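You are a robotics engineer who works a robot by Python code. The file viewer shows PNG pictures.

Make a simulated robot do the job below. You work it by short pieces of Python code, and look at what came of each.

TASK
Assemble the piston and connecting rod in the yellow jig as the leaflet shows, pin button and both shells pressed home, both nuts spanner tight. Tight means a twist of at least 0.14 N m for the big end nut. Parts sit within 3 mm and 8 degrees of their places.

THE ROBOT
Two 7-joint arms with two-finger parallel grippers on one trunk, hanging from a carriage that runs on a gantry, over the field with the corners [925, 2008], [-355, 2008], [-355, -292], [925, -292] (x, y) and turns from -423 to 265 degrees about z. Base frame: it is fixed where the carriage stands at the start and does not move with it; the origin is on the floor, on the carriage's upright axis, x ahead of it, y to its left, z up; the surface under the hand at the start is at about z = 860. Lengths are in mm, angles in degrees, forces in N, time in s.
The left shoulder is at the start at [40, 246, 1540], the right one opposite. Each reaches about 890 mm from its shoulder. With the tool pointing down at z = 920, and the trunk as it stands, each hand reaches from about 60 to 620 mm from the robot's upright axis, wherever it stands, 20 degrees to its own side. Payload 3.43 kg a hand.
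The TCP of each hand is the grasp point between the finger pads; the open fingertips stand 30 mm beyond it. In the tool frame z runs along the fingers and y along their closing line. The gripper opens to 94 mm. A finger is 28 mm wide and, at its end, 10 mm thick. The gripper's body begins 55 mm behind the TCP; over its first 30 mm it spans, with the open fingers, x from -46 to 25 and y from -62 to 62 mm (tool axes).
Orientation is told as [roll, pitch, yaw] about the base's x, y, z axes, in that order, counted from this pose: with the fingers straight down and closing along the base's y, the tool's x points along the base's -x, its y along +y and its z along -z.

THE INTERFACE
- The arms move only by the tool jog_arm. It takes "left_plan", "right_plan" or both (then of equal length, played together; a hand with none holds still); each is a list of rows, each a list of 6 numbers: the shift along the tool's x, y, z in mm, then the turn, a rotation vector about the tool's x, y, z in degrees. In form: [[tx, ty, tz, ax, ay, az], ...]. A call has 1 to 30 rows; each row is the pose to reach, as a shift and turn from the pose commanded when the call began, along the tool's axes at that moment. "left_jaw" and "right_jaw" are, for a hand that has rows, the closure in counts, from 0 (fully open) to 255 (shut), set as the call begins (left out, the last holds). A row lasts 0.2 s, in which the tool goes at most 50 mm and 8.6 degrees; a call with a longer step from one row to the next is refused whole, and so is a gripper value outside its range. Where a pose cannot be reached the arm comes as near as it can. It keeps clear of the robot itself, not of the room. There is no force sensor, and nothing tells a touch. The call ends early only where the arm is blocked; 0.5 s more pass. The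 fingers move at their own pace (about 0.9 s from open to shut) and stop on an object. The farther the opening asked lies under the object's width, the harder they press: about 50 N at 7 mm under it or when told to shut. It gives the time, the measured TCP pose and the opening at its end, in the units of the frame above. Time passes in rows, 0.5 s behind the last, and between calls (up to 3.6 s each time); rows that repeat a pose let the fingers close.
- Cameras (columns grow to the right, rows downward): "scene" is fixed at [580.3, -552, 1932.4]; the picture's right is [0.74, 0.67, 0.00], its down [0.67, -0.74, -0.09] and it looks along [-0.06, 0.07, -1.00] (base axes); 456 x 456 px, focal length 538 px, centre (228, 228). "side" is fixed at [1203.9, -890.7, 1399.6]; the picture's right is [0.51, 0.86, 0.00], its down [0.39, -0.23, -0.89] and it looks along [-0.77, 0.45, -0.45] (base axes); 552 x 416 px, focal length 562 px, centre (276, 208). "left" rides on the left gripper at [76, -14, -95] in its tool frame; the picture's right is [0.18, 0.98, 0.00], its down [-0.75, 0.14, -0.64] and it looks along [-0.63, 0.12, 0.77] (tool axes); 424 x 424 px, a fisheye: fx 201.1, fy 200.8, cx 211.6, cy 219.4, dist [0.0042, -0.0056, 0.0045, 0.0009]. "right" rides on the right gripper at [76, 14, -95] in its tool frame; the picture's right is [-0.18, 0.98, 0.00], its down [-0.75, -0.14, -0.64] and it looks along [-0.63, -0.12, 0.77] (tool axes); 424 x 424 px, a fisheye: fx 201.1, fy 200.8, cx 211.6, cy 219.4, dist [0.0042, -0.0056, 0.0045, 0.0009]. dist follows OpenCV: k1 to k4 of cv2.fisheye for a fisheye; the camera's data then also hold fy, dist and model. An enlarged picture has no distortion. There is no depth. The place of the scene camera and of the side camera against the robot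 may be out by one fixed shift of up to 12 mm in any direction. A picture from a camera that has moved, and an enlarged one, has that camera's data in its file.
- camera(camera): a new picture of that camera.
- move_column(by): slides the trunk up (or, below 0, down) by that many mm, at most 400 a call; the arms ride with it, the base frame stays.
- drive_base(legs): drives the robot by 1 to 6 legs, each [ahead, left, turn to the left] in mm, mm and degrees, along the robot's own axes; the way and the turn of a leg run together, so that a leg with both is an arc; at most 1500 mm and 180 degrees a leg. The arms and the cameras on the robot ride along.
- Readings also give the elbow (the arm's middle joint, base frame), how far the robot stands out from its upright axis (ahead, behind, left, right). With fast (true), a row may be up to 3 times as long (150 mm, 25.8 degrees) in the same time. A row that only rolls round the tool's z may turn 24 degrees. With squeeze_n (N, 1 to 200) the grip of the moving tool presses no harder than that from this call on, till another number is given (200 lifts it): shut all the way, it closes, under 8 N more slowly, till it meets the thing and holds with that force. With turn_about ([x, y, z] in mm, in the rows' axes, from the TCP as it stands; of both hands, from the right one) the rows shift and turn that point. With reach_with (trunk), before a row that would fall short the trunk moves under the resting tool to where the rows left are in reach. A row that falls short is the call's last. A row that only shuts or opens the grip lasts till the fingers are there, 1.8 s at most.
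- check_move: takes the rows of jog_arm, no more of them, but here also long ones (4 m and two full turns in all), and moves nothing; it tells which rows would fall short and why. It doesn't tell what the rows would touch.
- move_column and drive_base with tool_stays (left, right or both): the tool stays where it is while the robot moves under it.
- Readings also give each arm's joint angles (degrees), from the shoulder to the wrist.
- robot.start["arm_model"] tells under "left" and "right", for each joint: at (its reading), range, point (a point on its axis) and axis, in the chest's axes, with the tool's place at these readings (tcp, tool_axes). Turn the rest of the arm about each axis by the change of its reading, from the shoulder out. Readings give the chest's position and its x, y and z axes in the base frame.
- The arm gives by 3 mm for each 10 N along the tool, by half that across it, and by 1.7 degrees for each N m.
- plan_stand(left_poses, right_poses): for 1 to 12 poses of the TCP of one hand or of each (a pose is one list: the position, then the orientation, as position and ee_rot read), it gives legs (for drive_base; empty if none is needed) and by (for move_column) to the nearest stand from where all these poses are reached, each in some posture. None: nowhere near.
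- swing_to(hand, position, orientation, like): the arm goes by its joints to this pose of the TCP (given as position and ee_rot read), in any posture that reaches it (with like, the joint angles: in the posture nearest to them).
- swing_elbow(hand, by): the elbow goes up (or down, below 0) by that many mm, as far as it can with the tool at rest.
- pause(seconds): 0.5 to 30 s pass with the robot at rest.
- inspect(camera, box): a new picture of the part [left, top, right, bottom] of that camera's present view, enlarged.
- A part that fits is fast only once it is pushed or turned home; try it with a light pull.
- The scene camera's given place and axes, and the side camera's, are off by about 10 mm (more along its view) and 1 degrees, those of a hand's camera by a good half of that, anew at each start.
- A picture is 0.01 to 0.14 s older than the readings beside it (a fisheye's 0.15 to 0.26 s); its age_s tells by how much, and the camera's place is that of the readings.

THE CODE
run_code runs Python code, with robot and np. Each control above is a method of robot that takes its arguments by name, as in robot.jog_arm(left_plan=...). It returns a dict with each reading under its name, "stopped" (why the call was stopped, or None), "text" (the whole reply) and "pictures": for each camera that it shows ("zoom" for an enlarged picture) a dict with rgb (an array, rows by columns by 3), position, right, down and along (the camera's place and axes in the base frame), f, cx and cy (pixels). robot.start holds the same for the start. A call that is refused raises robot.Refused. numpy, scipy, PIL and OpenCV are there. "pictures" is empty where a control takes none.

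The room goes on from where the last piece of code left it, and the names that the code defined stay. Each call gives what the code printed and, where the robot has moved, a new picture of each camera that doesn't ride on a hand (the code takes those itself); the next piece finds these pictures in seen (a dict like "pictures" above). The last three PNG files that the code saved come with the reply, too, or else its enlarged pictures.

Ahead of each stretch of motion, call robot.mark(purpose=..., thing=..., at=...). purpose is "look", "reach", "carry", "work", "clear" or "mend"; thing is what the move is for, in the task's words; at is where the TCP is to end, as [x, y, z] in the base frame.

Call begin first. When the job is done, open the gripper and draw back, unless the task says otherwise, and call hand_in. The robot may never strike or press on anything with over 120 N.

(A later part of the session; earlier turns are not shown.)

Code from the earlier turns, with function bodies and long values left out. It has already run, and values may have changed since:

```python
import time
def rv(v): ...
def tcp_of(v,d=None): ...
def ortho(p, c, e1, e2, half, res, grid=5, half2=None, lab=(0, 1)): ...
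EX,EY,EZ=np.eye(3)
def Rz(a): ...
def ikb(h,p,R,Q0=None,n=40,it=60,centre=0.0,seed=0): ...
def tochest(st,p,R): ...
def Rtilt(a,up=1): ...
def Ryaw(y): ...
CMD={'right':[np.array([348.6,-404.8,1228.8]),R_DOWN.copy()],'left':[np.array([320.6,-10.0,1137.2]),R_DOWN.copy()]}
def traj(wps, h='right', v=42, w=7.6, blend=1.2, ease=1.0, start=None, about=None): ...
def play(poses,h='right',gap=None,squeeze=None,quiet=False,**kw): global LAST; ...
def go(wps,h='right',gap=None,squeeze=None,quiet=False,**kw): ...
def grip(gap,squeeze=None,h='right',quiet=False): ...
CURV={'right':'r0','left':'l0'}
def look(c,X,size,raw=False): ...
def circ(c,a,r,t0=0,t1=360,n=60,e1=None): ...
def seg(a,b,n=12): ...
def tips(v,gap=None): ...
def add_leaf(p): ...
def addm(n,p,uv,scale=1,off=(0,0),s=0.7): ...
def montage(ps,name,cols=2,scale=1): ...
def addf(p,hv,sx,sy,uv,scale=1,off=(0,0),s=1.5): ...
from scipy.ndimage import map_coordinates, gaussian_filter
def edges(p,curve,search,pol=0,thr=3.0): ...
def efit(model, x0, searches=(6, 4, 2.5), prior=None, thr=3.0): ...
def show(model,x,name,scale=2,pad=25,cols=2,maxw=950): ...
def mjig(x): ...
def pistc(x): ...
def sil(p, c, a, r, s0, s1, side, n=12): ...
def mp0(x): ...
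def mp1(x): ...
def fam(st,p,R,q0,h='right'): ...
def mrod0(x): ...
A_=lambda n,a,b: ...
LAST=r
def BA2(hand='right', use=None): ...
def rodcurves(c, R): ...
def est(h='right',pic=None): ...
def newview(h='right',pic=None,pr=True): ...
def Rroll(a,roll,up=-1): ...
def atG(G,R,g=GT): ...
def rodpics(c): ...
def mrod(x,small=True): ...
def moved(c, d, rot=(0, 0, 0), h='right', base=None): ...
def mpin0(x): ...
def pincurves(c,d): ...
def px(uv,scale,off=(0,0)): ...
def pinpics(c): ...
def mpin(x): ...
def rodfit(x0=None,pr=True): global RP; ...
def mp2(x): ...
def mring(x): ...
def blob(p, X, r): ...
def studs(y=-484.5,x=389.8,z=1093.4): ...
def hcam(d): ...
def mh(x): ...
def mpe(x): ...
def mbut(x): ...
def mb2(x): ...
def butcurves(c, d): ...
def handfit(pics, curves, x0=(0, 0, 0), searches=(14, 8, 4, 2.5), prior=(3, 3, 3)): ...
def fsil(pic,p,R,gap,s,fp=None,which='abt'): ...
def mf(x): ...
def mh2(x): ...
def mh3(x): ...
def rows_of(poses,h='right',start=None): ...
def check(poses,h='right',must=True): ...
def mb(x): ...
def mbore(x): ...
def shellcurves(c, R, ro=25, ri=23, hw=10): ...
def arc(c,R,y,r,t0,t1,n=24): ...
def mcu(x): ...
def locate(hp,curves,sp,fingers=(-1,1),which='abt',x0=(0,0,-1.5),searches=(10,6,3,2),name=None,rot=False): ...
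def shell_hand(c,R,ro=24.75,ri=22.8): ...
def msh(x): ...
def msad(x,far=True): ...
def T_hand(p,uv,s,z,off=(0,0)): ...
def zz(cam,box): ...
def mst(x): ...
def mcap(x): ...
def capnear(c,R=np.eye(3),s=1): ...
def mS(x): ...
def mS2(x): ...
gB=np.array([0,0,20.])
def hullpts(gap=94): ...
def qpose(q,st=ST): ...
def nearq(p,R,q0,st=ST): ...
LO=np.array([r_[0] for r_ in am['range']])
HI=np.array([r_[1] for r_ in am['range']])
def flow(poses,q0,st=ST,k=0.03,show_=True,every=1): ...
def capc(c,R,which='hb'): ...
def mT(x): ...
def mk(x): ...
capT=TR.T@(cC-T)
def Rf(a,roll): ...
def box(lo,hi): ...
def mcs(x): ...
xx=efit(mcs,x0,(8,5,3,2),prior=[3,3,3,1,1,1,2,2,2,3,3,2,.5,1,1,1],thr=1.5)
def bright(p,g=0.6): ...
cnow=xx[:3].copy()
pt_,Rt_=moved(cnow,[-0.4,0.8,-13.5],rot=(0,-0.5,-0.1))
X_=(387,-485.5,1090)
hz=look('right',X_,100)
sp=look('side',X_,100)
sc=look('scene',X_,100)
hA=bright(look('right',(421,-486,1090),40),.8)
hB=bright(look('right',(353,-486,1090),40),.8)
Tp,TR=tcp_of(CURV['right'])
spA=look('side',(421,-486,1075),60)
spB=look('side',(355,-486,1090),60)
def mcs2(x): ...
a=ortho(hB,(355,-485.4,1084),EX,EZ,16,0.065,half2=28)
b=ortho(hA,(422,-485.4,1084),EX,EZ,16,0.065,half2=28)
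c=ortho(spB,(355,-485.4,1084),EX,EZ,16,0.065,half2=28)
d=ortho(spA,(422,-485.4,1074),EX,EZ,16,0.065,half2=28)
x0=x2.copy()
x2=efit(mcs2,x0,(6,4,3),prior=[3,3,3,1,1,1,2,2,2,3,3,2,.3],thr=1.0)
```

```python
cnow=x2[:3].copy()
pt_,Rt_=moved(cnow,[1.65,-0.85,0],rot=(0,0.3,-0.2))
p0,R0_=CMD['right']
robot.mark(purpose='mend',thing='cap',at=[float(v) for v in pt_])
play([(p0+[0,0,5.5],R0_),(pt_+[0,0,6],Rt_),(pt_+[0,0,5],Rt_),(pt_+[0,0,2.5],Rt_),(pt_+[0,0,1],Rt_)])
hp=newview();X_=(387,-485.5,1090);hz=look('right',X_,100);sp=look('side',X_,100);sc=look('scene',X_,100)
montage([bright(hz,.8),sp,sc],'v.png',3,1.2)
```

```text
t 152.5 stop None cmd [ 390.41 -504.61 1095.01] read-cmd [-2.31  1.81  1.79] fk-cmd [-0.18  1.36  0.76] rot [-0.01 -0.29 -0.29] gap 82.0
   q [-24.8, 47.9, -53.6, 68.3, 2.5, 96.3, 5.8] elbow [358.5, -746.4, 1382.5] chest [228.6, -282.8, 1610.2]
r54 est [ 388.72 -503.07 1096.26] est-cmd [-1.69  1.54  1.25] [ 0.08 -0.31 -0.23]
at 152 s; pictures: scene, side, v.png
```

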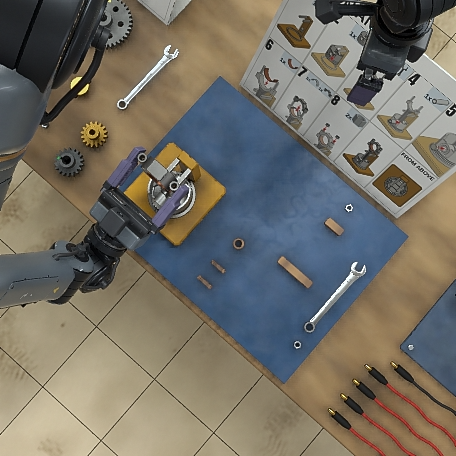

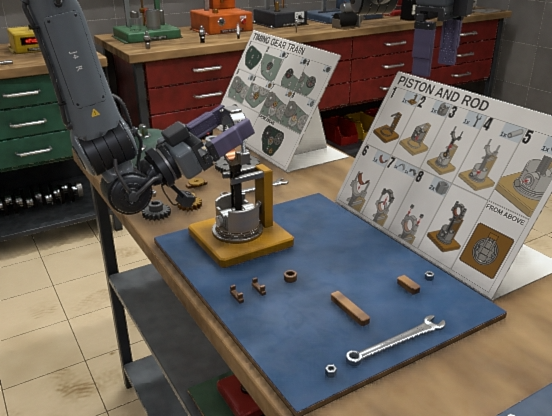

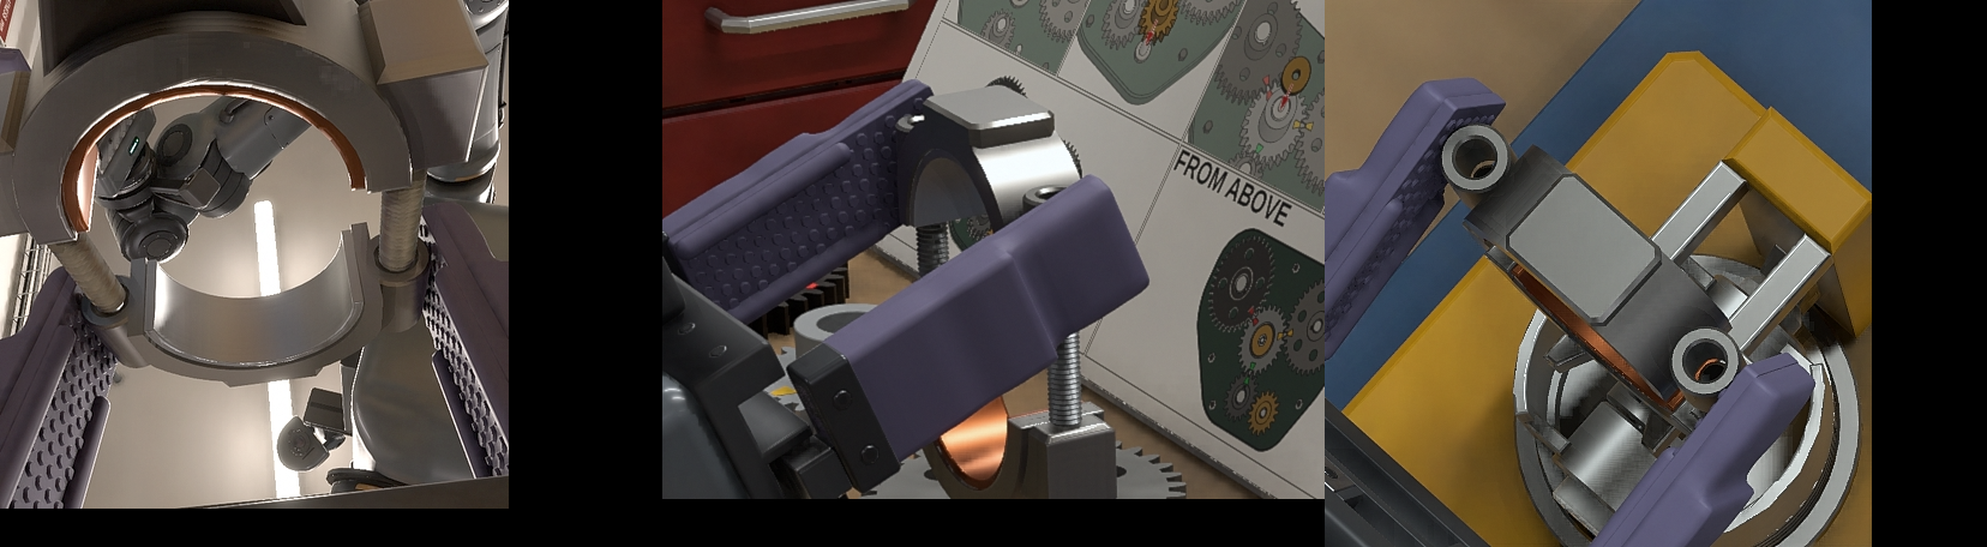

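```python
hA=bright(look('right',(421,-486,1088),40),.8);hB=bright(look('right',(354,-486,1088),40),.8)
Tp,TR=tcp_of(CURV['right'])
for q in(hA,hB): q['_g']=gaussian_filter(q['rgb'].astype(np.float32),(1.2,1.2,0))
spA=look('side',(421,-486,1075),60);spB=look('side',(355,-486,1090),60)
x0=np.r_[Tp+TR@capT+[-0.7,0.1,-0.6],0.3,0,0,-0.9,0,-0.6,388.4,-486,0,0]
x2=efit(mcs2,x0,(8,5,3),prior=[3,3,3,1,1,1,2,2,2,3,3,2,.3],thr=1.0)
for q in(hA,hB): q['position']=q['position']+x2[6:9]
a=ortho(hB,(354,-486,x2[2]),EX,EY,13,0.03);b=ortho(hA,(421,-486,x2[2]),EX,EY,13,0.03)
montage([a,b],'v.png',2)
```

```text
fit [ 388.37 -485.83 1091.29    0.27   -0.31   -0.35   -0.37   -0.34   -0.43  388.48 -486.69   -0.55    0.1 ] sd [0.06 0.08 0.15 0.21 0.08 0.05 0.06 0.09 0.17 0.12 0.09 0.16 0.35] n 526 med 0.32
at 152 s; pictures: v.png
```

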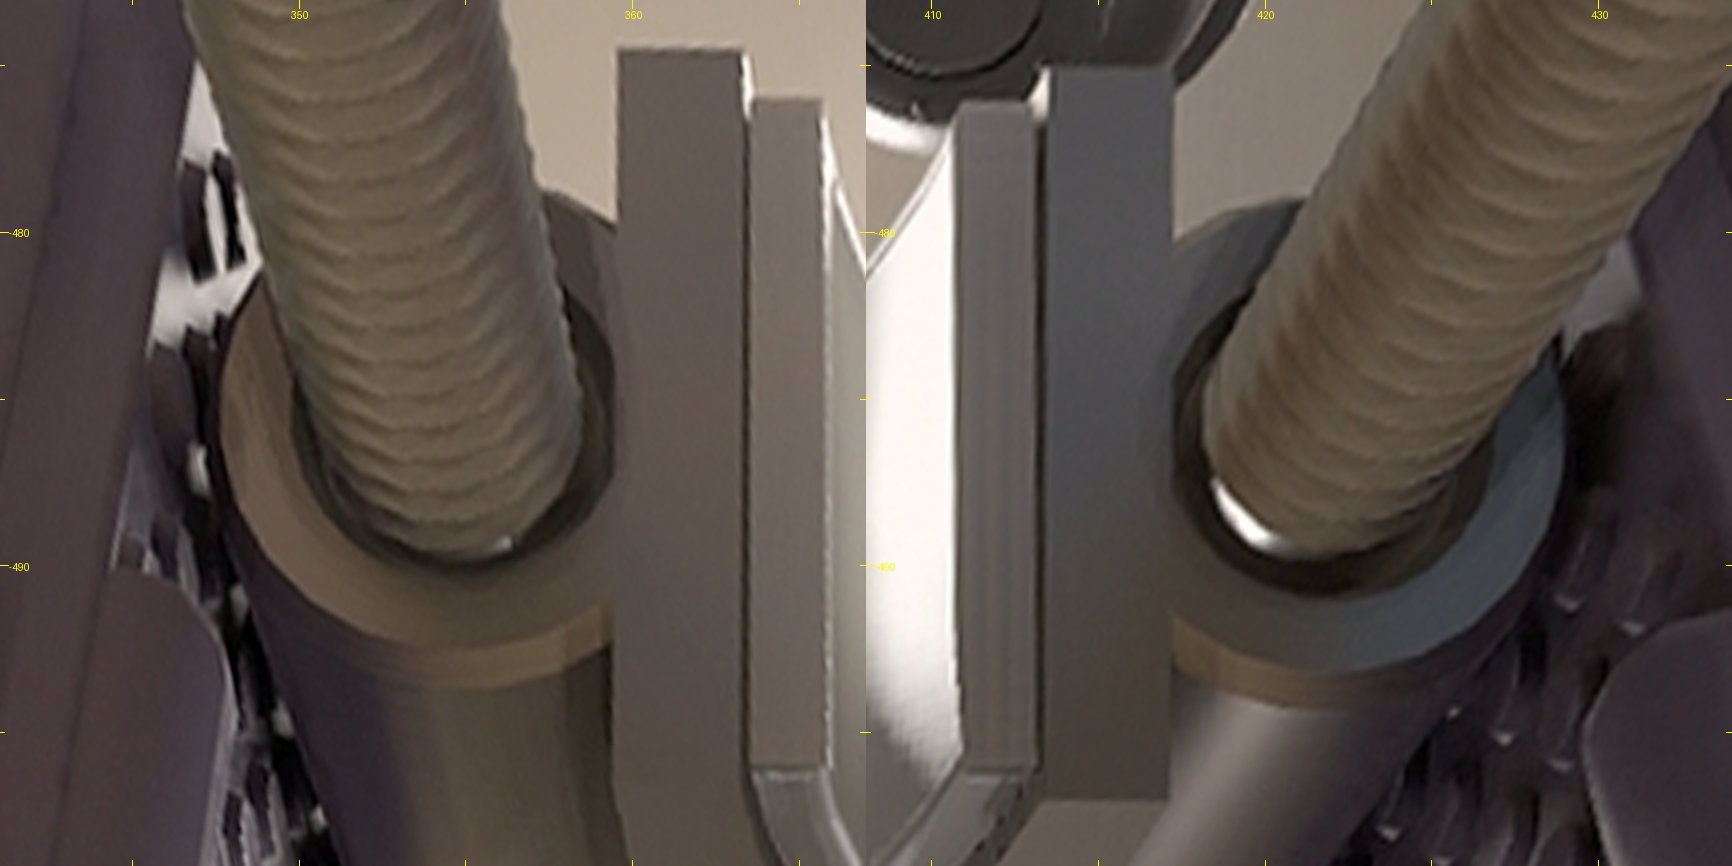

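```python
robot.mark(purpose='carry',thing='cap',at=[389,-504.6,1066])
p0,R0_=CMD['right']
play([(p0+[0,-0.1,-2],R0_),(p0+[0,-0.2,-5],R0_),(p0+[0,-0.3,-8],R0_)])
hp=newview()
if abs(tcp_of(CURV['right'])[0][2]-CMD['right'][0][2])<2.2:
    p0=CMD['right'][0]
    go([(p0+[0.2,0,-14],R0_,6),(p0+[0.2,0,-17],R0_,3)])
    hp=newview()
X_=(388,-485.5,1070);hz=look('right',X_,110);sp=look('side',X_,110);sc=look('scene',X_,110)
montage([bright(hz,.8),sp,sc],'v.png',3,1.2)
```

```text
t 153.5 stop None cmd [ 390.41 -504.91 1087.01] read-cmd [-1.71  2.21  1.19] fk-cmd [-0.08  2.36  1.37] rot [-0.01 -0.32 -0.3 ] gap 82.0
   q [-23.6, 46.7, -54.5, 66.0, 2.5, 97.1, 5.9] elbow [361.4, -740.2, 1371.7] chest [228.7, -282.8, 1610.2]
r55 est [ 389.27 -503.17 1088.28] est-cmd [-1.14  1.73  1.27] [ 0.05 -0.3  -0.23]
t 154.8 stop None cmd [ 390.61 -504.91 1070.01] read-cmd [-2.01  2.11  0.69] fk-cmd [-0.81  1.24  0.41] rot [-0.01 -0.29 -0.29] gap 82.0
   q [-20.8, 43.5, -56.5, 59.5, 2.7, 99.9, 5.9] elbow [361.5, -725.2, 1356.6] chest [228.6, -282.8, 1610.2]
r56 est [ 388.82 -503.52 1070.65] est-cmd [-1.79  1.39  0.64] [ 0.05 -0.33 -0.22]
at 155 s; pictures: scene, side, v.png
```

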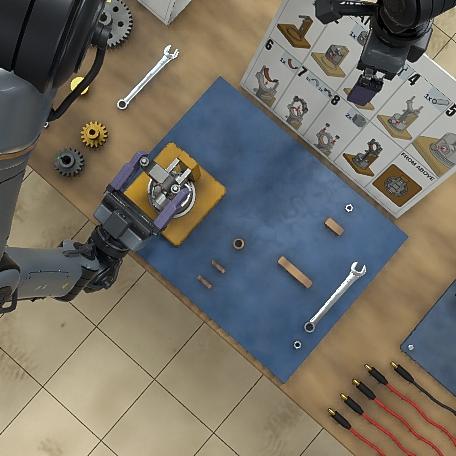

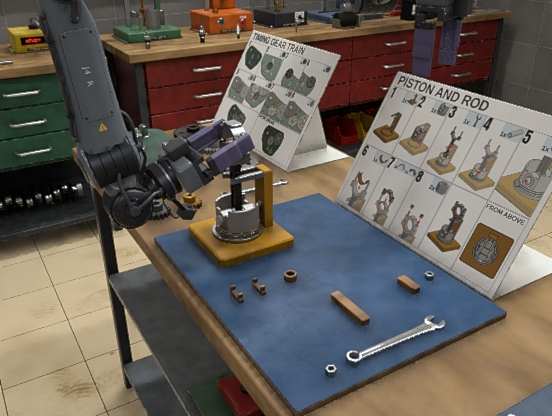

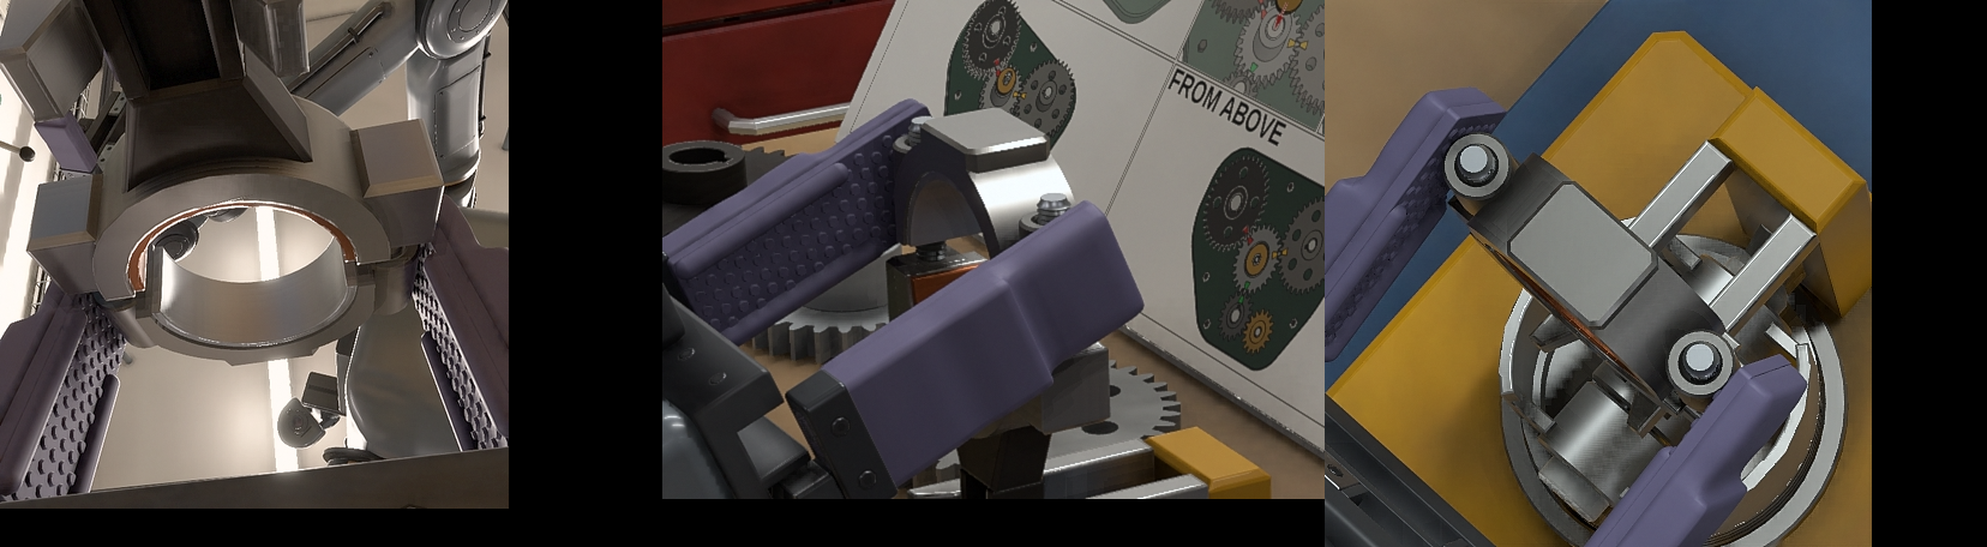

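```python
p0,R0_=CMD['right']
play([(p0+[0,0,-2.5],R0_),(p0+[0,0,-5],R0_),(p0+[0,0,-6.8],R0_)])
hp=newview()
X_=(388,-485.5,1062);hz=look('right',X_,110);sp=look('side',X_,110);sc=look('scene',X_,110)
montage([bright(hz,.8),sp,sc],'v.png',3,1.2)
```

```text
t 155.7 stop None cmd [ 390.61 -504.91 1063.21] read-cmd [-1.81  0.51  1.89] fk-cmd [-0.89  1.53  0.35] rot [ 0.19 -0.41 -0.32] gap 82.0
   q [-19.7, 42.1, -57.3, 56.8, 2.9, 101.1, 5.9] elbow [360.3, -716.9, 1350.6] chest [228.9, -282.8, 1610.1]
r57 est [ 388.68 -504.42 1064.23] est-cmd [-1.93  0.49  1.02] [ 0.2  -0.46 -0.24]
at 156 s; pictures: scene, side, v.png
```

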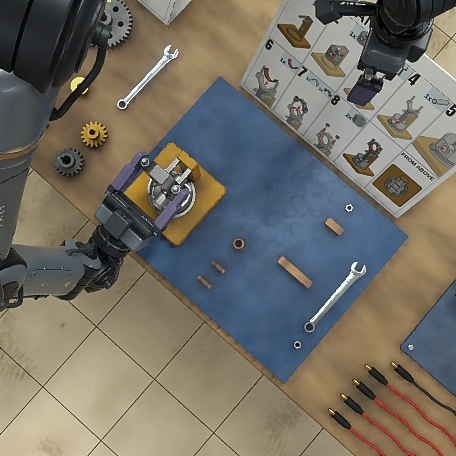

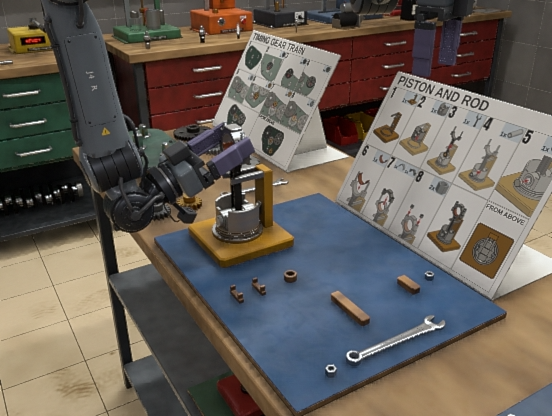

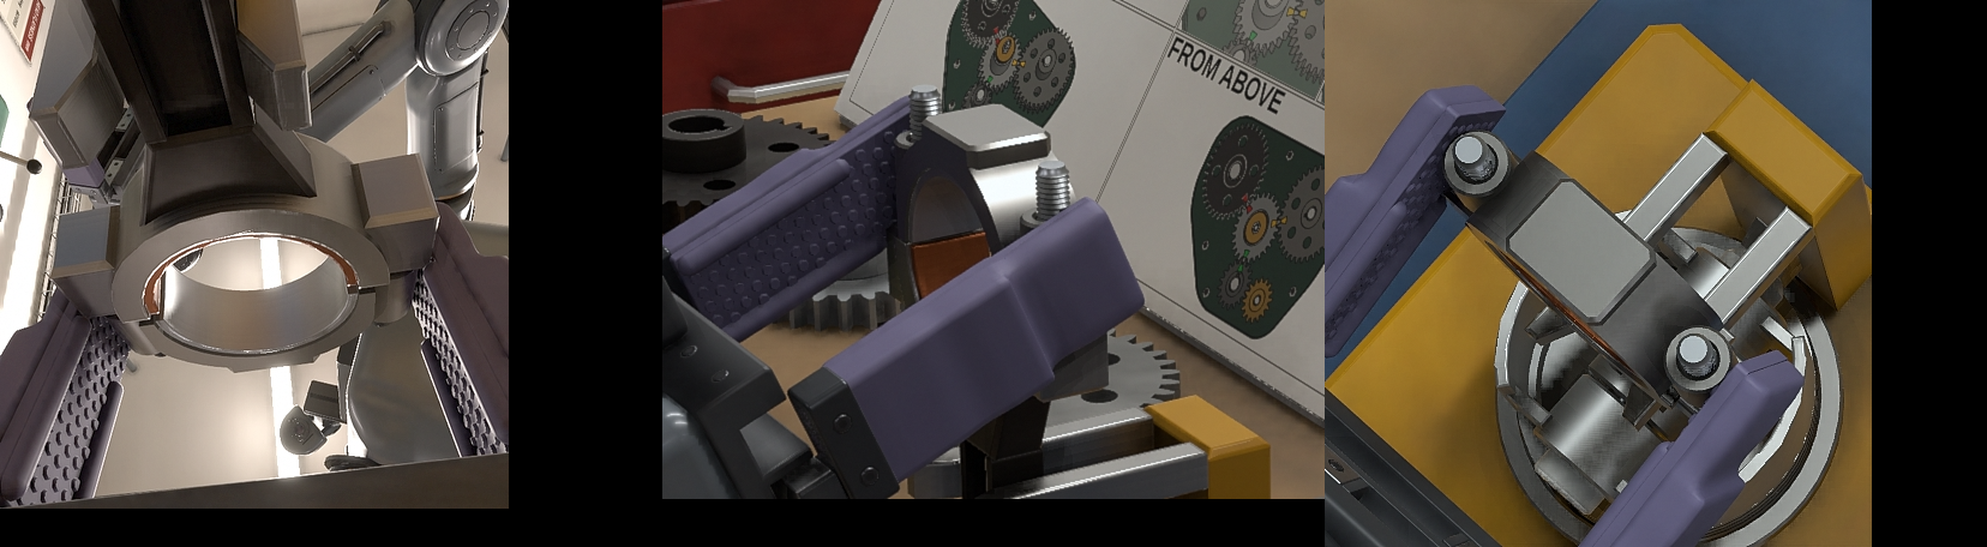

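```python
robot.mark(purpose='clear',thing='cap',at=[390.6,-560,1040])
grip(94,60)
hp=newview();X_=(388,-485.5,1066);hz=look('right',X_,110);sp=look('side',X_,110);sc=look('scene',X_,110)
montage([bright(hz,.8),sp,sc],'v.png',3,1.2)
POS=[(422,-486,1138),(355,-486,1138),(422,-550,1130),(355,-550,1130),(765,-544,904),(668,-273,904),(761,-440,902)]
def marg(st,p):
    Q,m,P=ikb('right',*tochest(st,np.array(p,float),Ryaw(150)),n=16,centre=0.2)
    if not len(Q): return -9
    mm=np.minimum(Q-LO,HI-Q)[:,:6].min(1);return mm.max()
t0=time.time()
for st in [(228,-283,21.45,1611),(228,-283,21.45,1628),(228,-200,21.45,1628),(300,-150,21.45,1628),(330,-100,21.45,1628),(400,-130,21.45,1628),(450,-150,21.45,1628),(450,-150,0,1628),(500,-150,-20,1628),(350,-120,0,1628),(228,-283,60,1628),(300,-283,70,1628),(400,-283,45,1628)]:
    print(st,[round(marg(st,p)) for p in POS],round(time.time()-t0))
```

```text
t 156.4 stop None cmd [ 390.61 -504.91 1063.21] read-cmd [-2.31  0.51  2.09] fk-cmd [-1.93  1.89  0.44] rot [-0.2  -0.06 -0.15] gap 94.1
   q [-20.0, 42.3, -57.1, 57.3, 2.6, 100.5, 6.0] elbow [362.4, -717.8, 1352.8] chest [228.7, -282.9, 1610.2]
r58 est [ 388.47 -504.04 1064.47] est-cmd [-2.14  0.86  1.26] [-0.17 -0.05 -0.2 ]
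(228, -283, 21.45, 1611) [4, 1, 5, 3, 42, 39, 40] 0
(228, -283, 21.45, 1628) [7, 4, 8, 7, 38, 36, 33] 1
(228, -200, 21.45, 1628) [7, 6, 12, 11, 28, 45, 38] 1
(300, -150, 21.45, 1628) [9, 11, 16, 18, 47, 47, 52] 2
(330, -100, 21.45, 1628) [13, 17, 22, 25, 48, 52, 55] 2
(400, -130, 21.45, 1628) [15, 20, 22, 27, 51, 57, 58] 2
(450, -150, 21.45, 1628) [17, 24, 24, 30, 49, 53, 55] 3
(450, -150, 0, 1628) [8, 13, 14, 18, 50, 50, 48] 3
(500, -150, -20, 1628) [7, 10, 13, 15, 45, 42, 45] 4
(350, -120, 0, 1628) [9, 9, 15, 16, 34, 46, 44] 4
(228, -283, 60, 1628) [10, 13, 17, 20, 45, 56, 46] 5
(300, -283, 70, 1628) [11, -9, 14, 2, 40, 49, 44] 5
(400, -283, 45, 1628) [5, 6, 15, 4, 45, 56, 50] 6
at 156 s; pictures: scene, side, v.png
```

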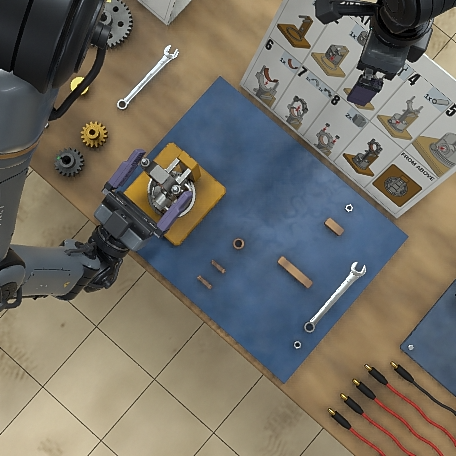

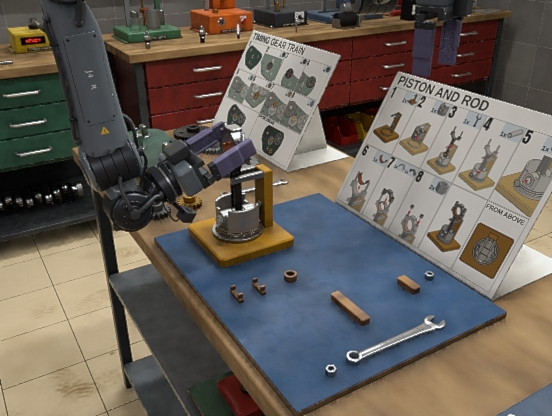

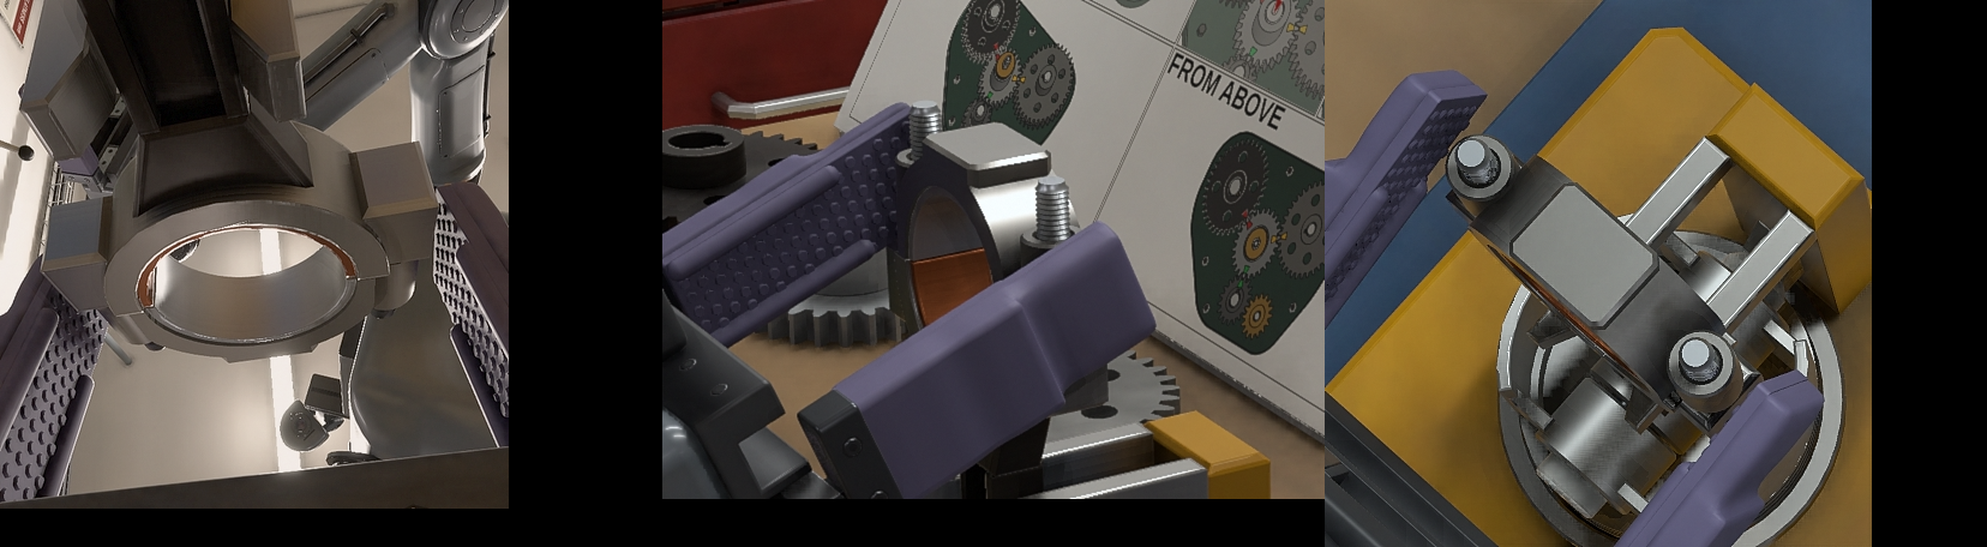

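```python
nS=look('scene',(765.2,-544.25,878),30);nD=look('side',(765.2,-544.25,878),30);n2S=look('scene',(668.5,-273.3,878),30);n2D=look('side',(668.5,-273.3,878),30)
def hexe(c,ang,af,frac=0.6,ks=range(6)):
    o=[]
    for k in ks:
        a=np.radians(ang+60*k);nn=np.array([np.cos(a),np.sin(a),0]);t=np.array([-nn[1],nn[0],0]);L=af/np.sqrt(3)/2*frac
        o.append(seg(c+nn*af/2-t*L,c+nn*af/2+t*L,6))
    return o
def hexv(c,ang,af,z0,z1,ks=range(6)):
    return [seg(c+Rz(ang+30+60*k)@[af/np.sqrt(3),0,z0],c+Rz(ang+30+60*k)@[af/np.sqrt(3),0,z1],6) for k in ks]
ims=[]
for p,c in((nS,(765.2,-544.25,880)),(nD,(765.2,-544.25,880)),(n2S,(668.5,-273.3,880)),(n2D,(668.5,-273.3,880))): ims.append(ortho(p,c,EX,EY,12,0.05,grid=1))
montage(ims,'nuts.png',4)
wS=look('scene',(761,-490,878),70);wD=look('side',(761,-490,878),70);wS2=look('scene',(761,-365,878),70);wD2=look('side',(761,-365,878),70)
montage([wS,wD,wS2,wD2],'sp.png',2,1.7)
ST3=(450,-150,21.45,1611)
for P_,y_ in(((765,-544,904),120),((422,-486,1135),180),((355,-486,1135),180),((668,-273,904),180),((761,-440,902),90)):
    print(P_,y_);Q,m,E=ikb('right',*tochest(ST3,np.array(P_,float),Ryaw(y_)),n=40,centre=0.2);i=np.argsort(-m)[:1]
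    for k in i: print('  ',np.round(Q[k]),round(m[k]),np.round(Rz(ST3[2])@E[k,3]+[450,-150,1611]))
```

```text
(765, -544, 904) 120
   [ 14.  65. -90.  79. -14. -14.  -5.] 57 [ 724. -622. 1444.]
(422, -486, 1135) 180
   [ -36.   71. -100.  129.   65.  -38. -116.] 15 [ 609. -685. 1502.]
(355, -486, 1135) 180
   [ 113.  120.  108.  122.   62.  -29. -124.] 22 [ 518. -689. 1526.]
(668, -273, 904) 180
   [ 17.  41. -90.  91. -24. -47. -50.] 53 [ 723. -520. 1346.]
(761, -440, 902) 90
   [ 21.  58. -94.  85. -20. -25.  32.] 53 [ 743. -590. 1418.]
at 156 s; pictures: nuts.png, sp.png
```

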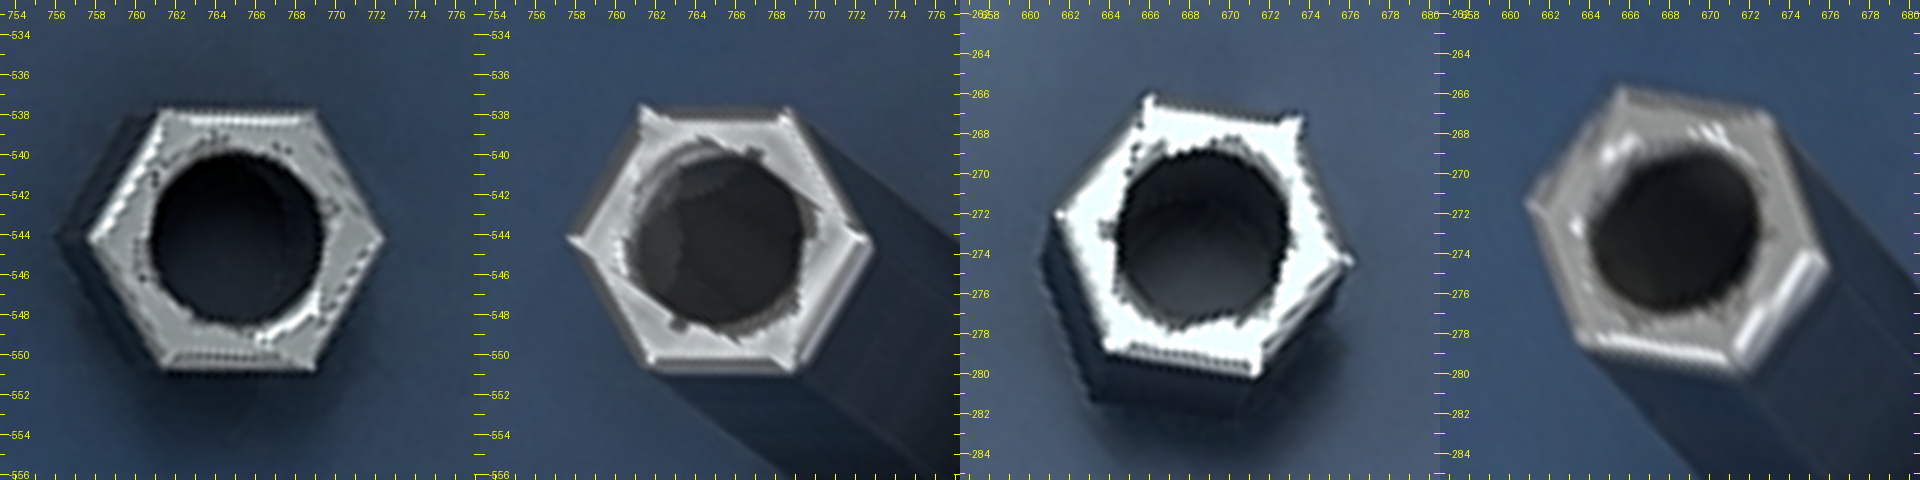

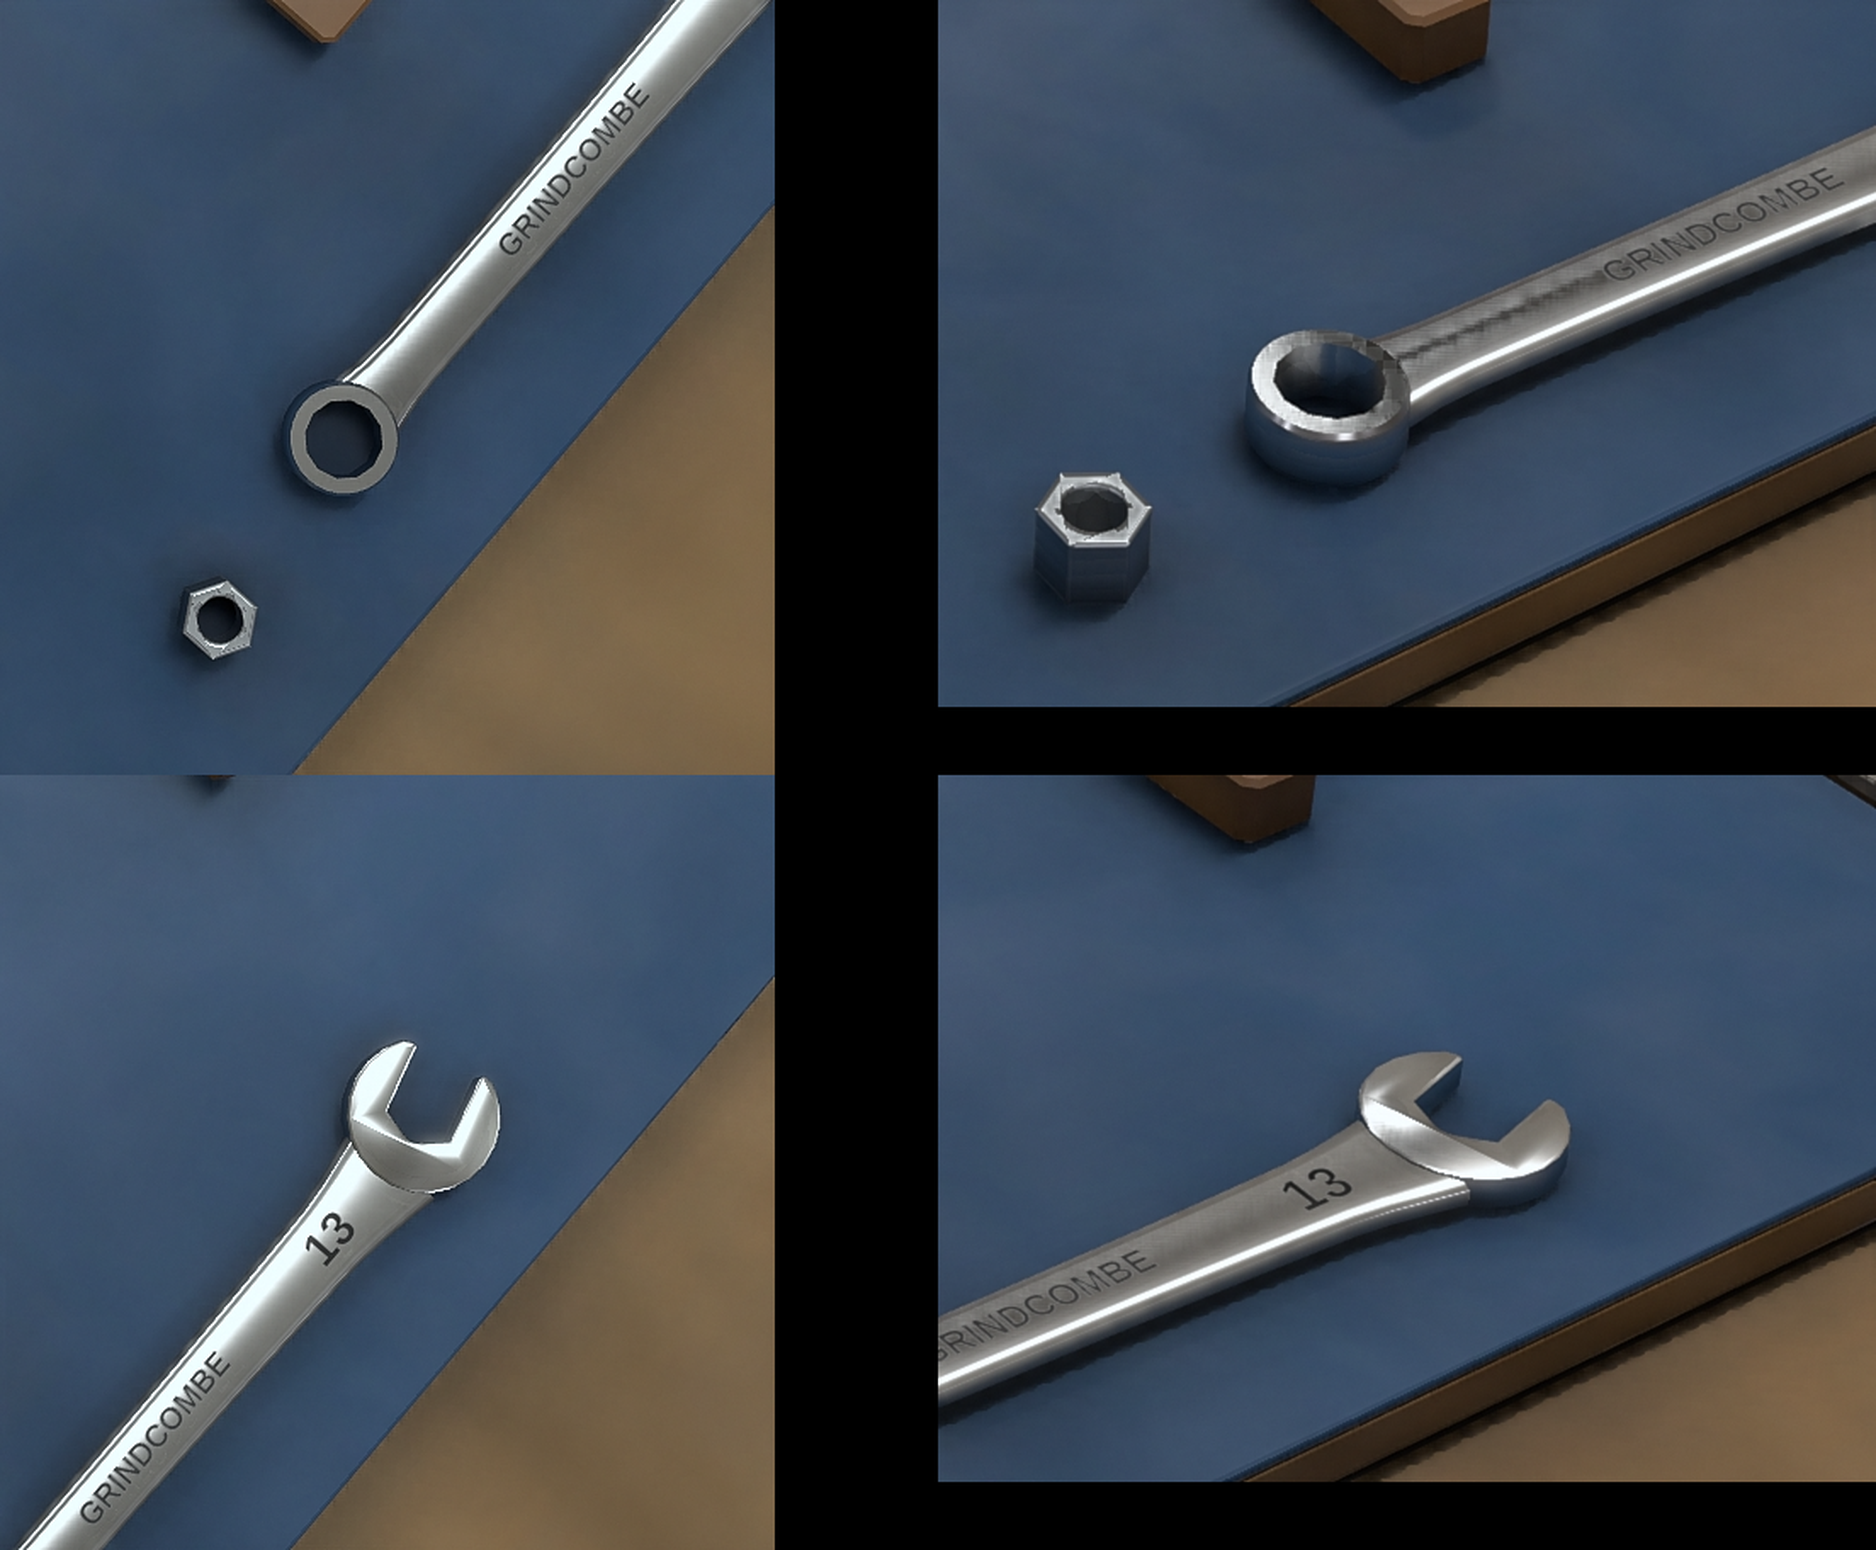

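```python
G0=CMD['right'][0]+CMD['right'][1]@gB;R0_=CMD['right'][1]
dB=np.array([222.,133.,0]);NA=np.array([765.15,-544.25,880.]);NB=np.array([668.5,-273.25,880.])
Rn=Ryaw(120);pe=NA-dB+[0,0,85]
wp=[(atG(G0+[0,-36,-4],R0_,gB),R0_,26),(atG(G0+[12,-66,-8],Rtilt(104,-1),gB),Rtilt(104,-1),40),(atG([480,-620,1010],Rz(12)@Rtilt(50,-1),gB),Rz(12)@Rtilt(50,-1),42,8.2),(pe,Rn,42,8.2)]
tr=traj(wp,about=gB);print(len(tr));Qf=flow(tr,LAST['right_joint angles']);check(tr,must=False)
q_=flow([(NA+[0,0,z_],Rn) for z_ in(85,50,24)],Qf[-1],st=ST3)
wp2=[(NA+[-6,2,60],Rn),(np.array([520,-495,1140.]),Ryaw(190)),(np.array([422,-486,1145.]),Ryaw(220))]
q_=flow(traj(wp2,start=(NA+[0,0,24],Rn)),q_[-1],st=ST3)
```

```text
17
[ 391 -516 1062] [-19  42 -57  55   2 103   6] dq 3 err 0.0 tips z 1060 y -482 body 922
[ 392 -541 1059] [-19  43 -57  51   2 106   6] dq 3 err 0.0 tips z 1057 y -508 body 921
[ 402 -567 1057] [-21  47 -56  53   2 102   7] dq 4 err 0.0 tips z 1051 y -534 body 929
[ 414 -581 1053] [-22  52 -56  57   2  94   7] dq 8 err 0.0 tips z 1042 y -548 body 939
[ 426 -591 1048] [-23  57 -56  62   2  86   7] dq 8 err 0.0 tips z 1032 y -558 body 949
[ 438 -601 1043] [-22  61 -57  67   1  77   7] dq 8 err 0.0 tips z 1023 y -564 body 956
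[ 449 -610 1038] [-22  66 -58  71   0  69   7] dq 9 err 0.0 tips z 1014 y -570 body 965
[ 461 -619 1033] [-20  70 -59  76  -2  60   6] dq 9 err 0.0 tips z 1006 y -577 body 976
[ 473 -628 1028] [-19  73 -60  80  -5  51   6] dq 9 err 0.0 tips z 999 y -585 body 987
[ 484 -636 1022] [-17  76 -61  83  -8  42   5] dq 9 err 0.0 tips z 991 y -592 body 998
[ 494 -643 1014] [-15  78 -61  86 -11  33   2] dq 9 err 0.0 tips z 981 y -598 body 1007
[ 503 -649 1005] [-13  78 -61  89 -13  24   0] dq 9 err 0.0 tips z 971 y -604 body 1015
[ 513 -656  997] [-11  78 -61  91 -16  14  -2] dq 10 err 0.0 tips z 961 y -611 body 1023
[ 522 -662  988] [-10  78 -61  92 -18   4  -4] dq 10 err 0.0 tips z 953 y -618 body 1030
[ 531 -669  979] [ -8  76 -62  93 -20  -5  -6] dq 10 err 0.0 tips z 945 y -625 body 1027
[ 540 -675  969] [ -6  74 -62  93 -22 -15  -8] dq 10 err 0.0 tips z 938 y -632 body 1022
[ 543 -677  965] [ -6  73 -62  93 -22 -19  -9] dq 4 err 0.0 tips z 935 y -636 body 1020
every row is in reach
[ 765 -544  965] [ -6  73 -62  93 -22 -19  -9] dq 0 err 0.0 tips z 935 y -503 body 1020
[ 765 -544  930] [ -5  68 -63  85 -21 -18 -12] dq 8 err 0.0 tips z 900 y -503 body 985
[ 765 -544  904] [ -3  63 -64  78 -21 -16 -15] dq 6 err 0.0 tips z 874 y -503 body 959
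[ 762 -543  920] [ -4  66 -64  83 -21 -17 -13] dq 4 err 0.0 tips z 890 y -502 body 975
[ 748 -540  949] [ -6  71 -64  91 -19 -20 -14] dq 9 err 0.0 tips z 919 y -496 body 1004
[ 723 -535  970] [ -8  75 -66  98 -16 -23 -19] dq 7 err 0.0 tips z 940 y -486 body 1025
[ 698 -530  991] [-10  78 -68 105 -12 -26 -25] dq 6 err 0.0 tips z 961 y -477 body 1046
[ 674 -525 1011] [-12  81 -70 110  -8 -29 -33] dq 7 err 0.0 tips z 981 y -469 body 1066
[ 649 -520 1032] [-14  84 -73 116  -3 -32 -41] dq 8 err 0.0 tips z 1002 y -462 body 1087
[ 624 -516 1053] [-17  86 -75 121   2 -34 -50] dq 9 err 0.0 tips z 1023 y -456 body 1108
[ 600 -511 1073] [-19  88 -78 125   9 -37 -61] dq 11 err 0.0 tips z 1043 y -451 body 1128
[ 575 -506 1094] [-22  89 -81 129  17 -39 -74] dq 13 err 0.1 tips z 1064 y -446 body 1149
[ 550 -501 1115] [-26  89 -84 133  27 -40 -88] dq 14 err 0.1 tips z 1085 y -442 body 1170
[ 526 -496 1134] [ -30   88  -88  136   38  -41 -104] dq 16 err 0.1 tips z 1104 y -436 body 1189
[ 502 -493 1141] [ -33   85  -91  136   47  -40 -118] dq 15 err 0.1 tips z 1111 y -433 body 1196
[ 478 -491 1142] [ -35   81  -93  135   53  -40 -131] dq 13 err 0.1 tips z 1112 y -432 body 1197
[ 454 -489 1143] [ -37   77  -95  133   59  -38 -143] dq 12 err 0.1 tips z 1113 y -431 body 1198
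[ 431 -487 1145] [ -39   73  -97  131   64  -37 -154] dq 11 err 0.0 tips z 1114 y -432 body 1200
[ 422 -486 1145] [ -40   72  -98  130   66  -37 -158] dq 4 err 0.0 tips z 1115 y -432 body 1200
at 156 s; pictures: scene, side
```

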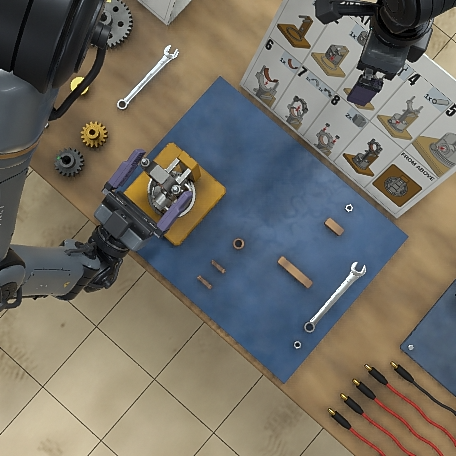

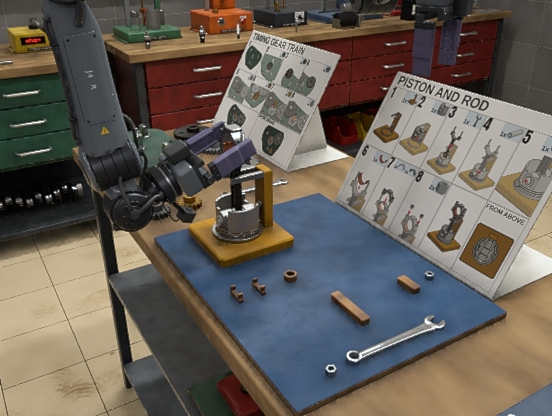

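```python
robot.mark(purpose='clear',thing='cap',at=[float(v) for v in pe])
r0=play(tr)
print({k:v for k,v in r0.items() if k not in('pictures','text')})
hd_=np.radians(21.45);leg=[float(dB[0]*np.cos(hd_)+dB[1]*np.sin(hd_)),float(-dB[0]*np.sin(hd_)+dB[1]*np.cos(hd_)),0.0]
robot.mark(purpose='reach',thing='first nut',at=[765.2,-544.3,905])
r1=robot.drive_base(legs=[leg]);print(r1['text'])
print({k:v for k,v in r1.items() if k not in('pictures','text')})
```

```text
t 160.4 stop None cmd [ 543.15 -677.25  965.  ] read-cmd [-0.95  4.15  3.  ] fk-cmd [0.04 2.28 0.94] rot [-0.12 -0.19  0.3 ] gap 94.1
   q [-6.2, 73.6, -61.9, 93.5, -21.9, -19.6, -9.2] elbow [470.5, -792.1, 1488.6] chest [228.7, -282.9, 1610.2]
{'stopped': None, 'clock': 160.4, 'left_position': [529.7, -174.9, 1208.8], 'left_ee_rot': [0.0, -0.1, 21.4], 'left_finger_gap': 94.0, 'left_joint angles': [1.5, -0.6, -43.0, 113.8, 1.3, -115.4, 41.8], 'left_elbow': [213.8, -51.1, 1270.9], 'right_position': [542.2, -673.1, 968.0], 'right_ee_rot': [-0.1, 0.2, 120.3], 'right_finger_gap': 94.1, 'right_joint angles': [-6.2, 73.6, -61.9, 93.5, -21.9, -19.6, -9.2], 'right_elbow': [470.5, -792.1, 1488.6], "right joints allow a turn about the tool's z of": [310.0, -170.0], 'trunk travel left (down, up)': [-763.0, 18.0], 'robot x, y, heading': [227.8, -283.6, 21.4], 'stands out': [375.0, 94.0, 316.0, 632.0], 'chest position': [228.7, -282.9, 1610.2], 'chest axes': [[0.9306, 0.3661, 0.0], [-0.3661, 0.9306, 0.0], [0.0, 0.0, 1.0]]}
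clock: 162.4
left_position: [747.7, -47.5, 1209.6]
left_ee_rot: [0.0, 0.0, 20.9]
left_finger_gap: 94.0
left_joint angles: [1.5, -0.7, -43.0, 113.8, 1.3, -115.4, 41.8]
left_elbow: [430.2, 79.2, 1274.8]
right_position: [755.2, -547.4, 967.1]
right_ee_rot: [-0.1, 0.1, 119.6]
right_finger_gap: 94.1
right_joint angles: [-6.2, 73.6, -61.9, 93.5, -21.9, -19.5, -9.2]
right_elbow: [682.1, -663.6, 1487.8]
trunk travel left (down, up): [-764.0, 17.0]
robot x, y, heading: [445.0, -154.5, 21.2]
stands out: [375.0, 94.0, 316.0, 632.0]
chest position: [444.2, -153.7, 1610.9]
chest axes: [[0.9335, 0.3587, 0.0001], [-0.3587, 0.9335, 0.0], [-0.0001, 0.0, 1.0]]
{'stopped': None, 'clock': 162.4, 'left_position': [747.7, -47.5, 1209.6], 'left_ee_rot': [0.0, 0.0, 20.9], 'left_finger_gap': 94.0, 'left_joint angles': [1.5, -0.7, -43.0, 113.8, 1.3, -115.4, 41.8], 'left_elbow': [430.2, 79.2, 1274.8], 'right_position': [755.2, -547.4, 967.1], 'right_ee_rot': [-0.1, 0.1, 119.6], 'right_finger_gap': 94.1, 'right_joint angles': [-6.2, 73.6, -61.9, 93.5, -21.9, -19.5, -9.2], 'right_elbow': [682.1, -663.6, 1487.8], 'trunk travel left (down, up)': [-764.0, 17.0], 'robot x, y, heading': [445.0, -154.5, 21.2], 'stands out': [375.0, 94.0, 316.0, 632.0], 'chest position': [444.2, -153.7, 1610.9], 'chest axes': [[0.9335, 0.3587, 0.0001], [-0.3587, 0.9335, 0.0], [-0.0001, 0.0, 1.0]]}
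at 162 s; pictures: scene, side
```

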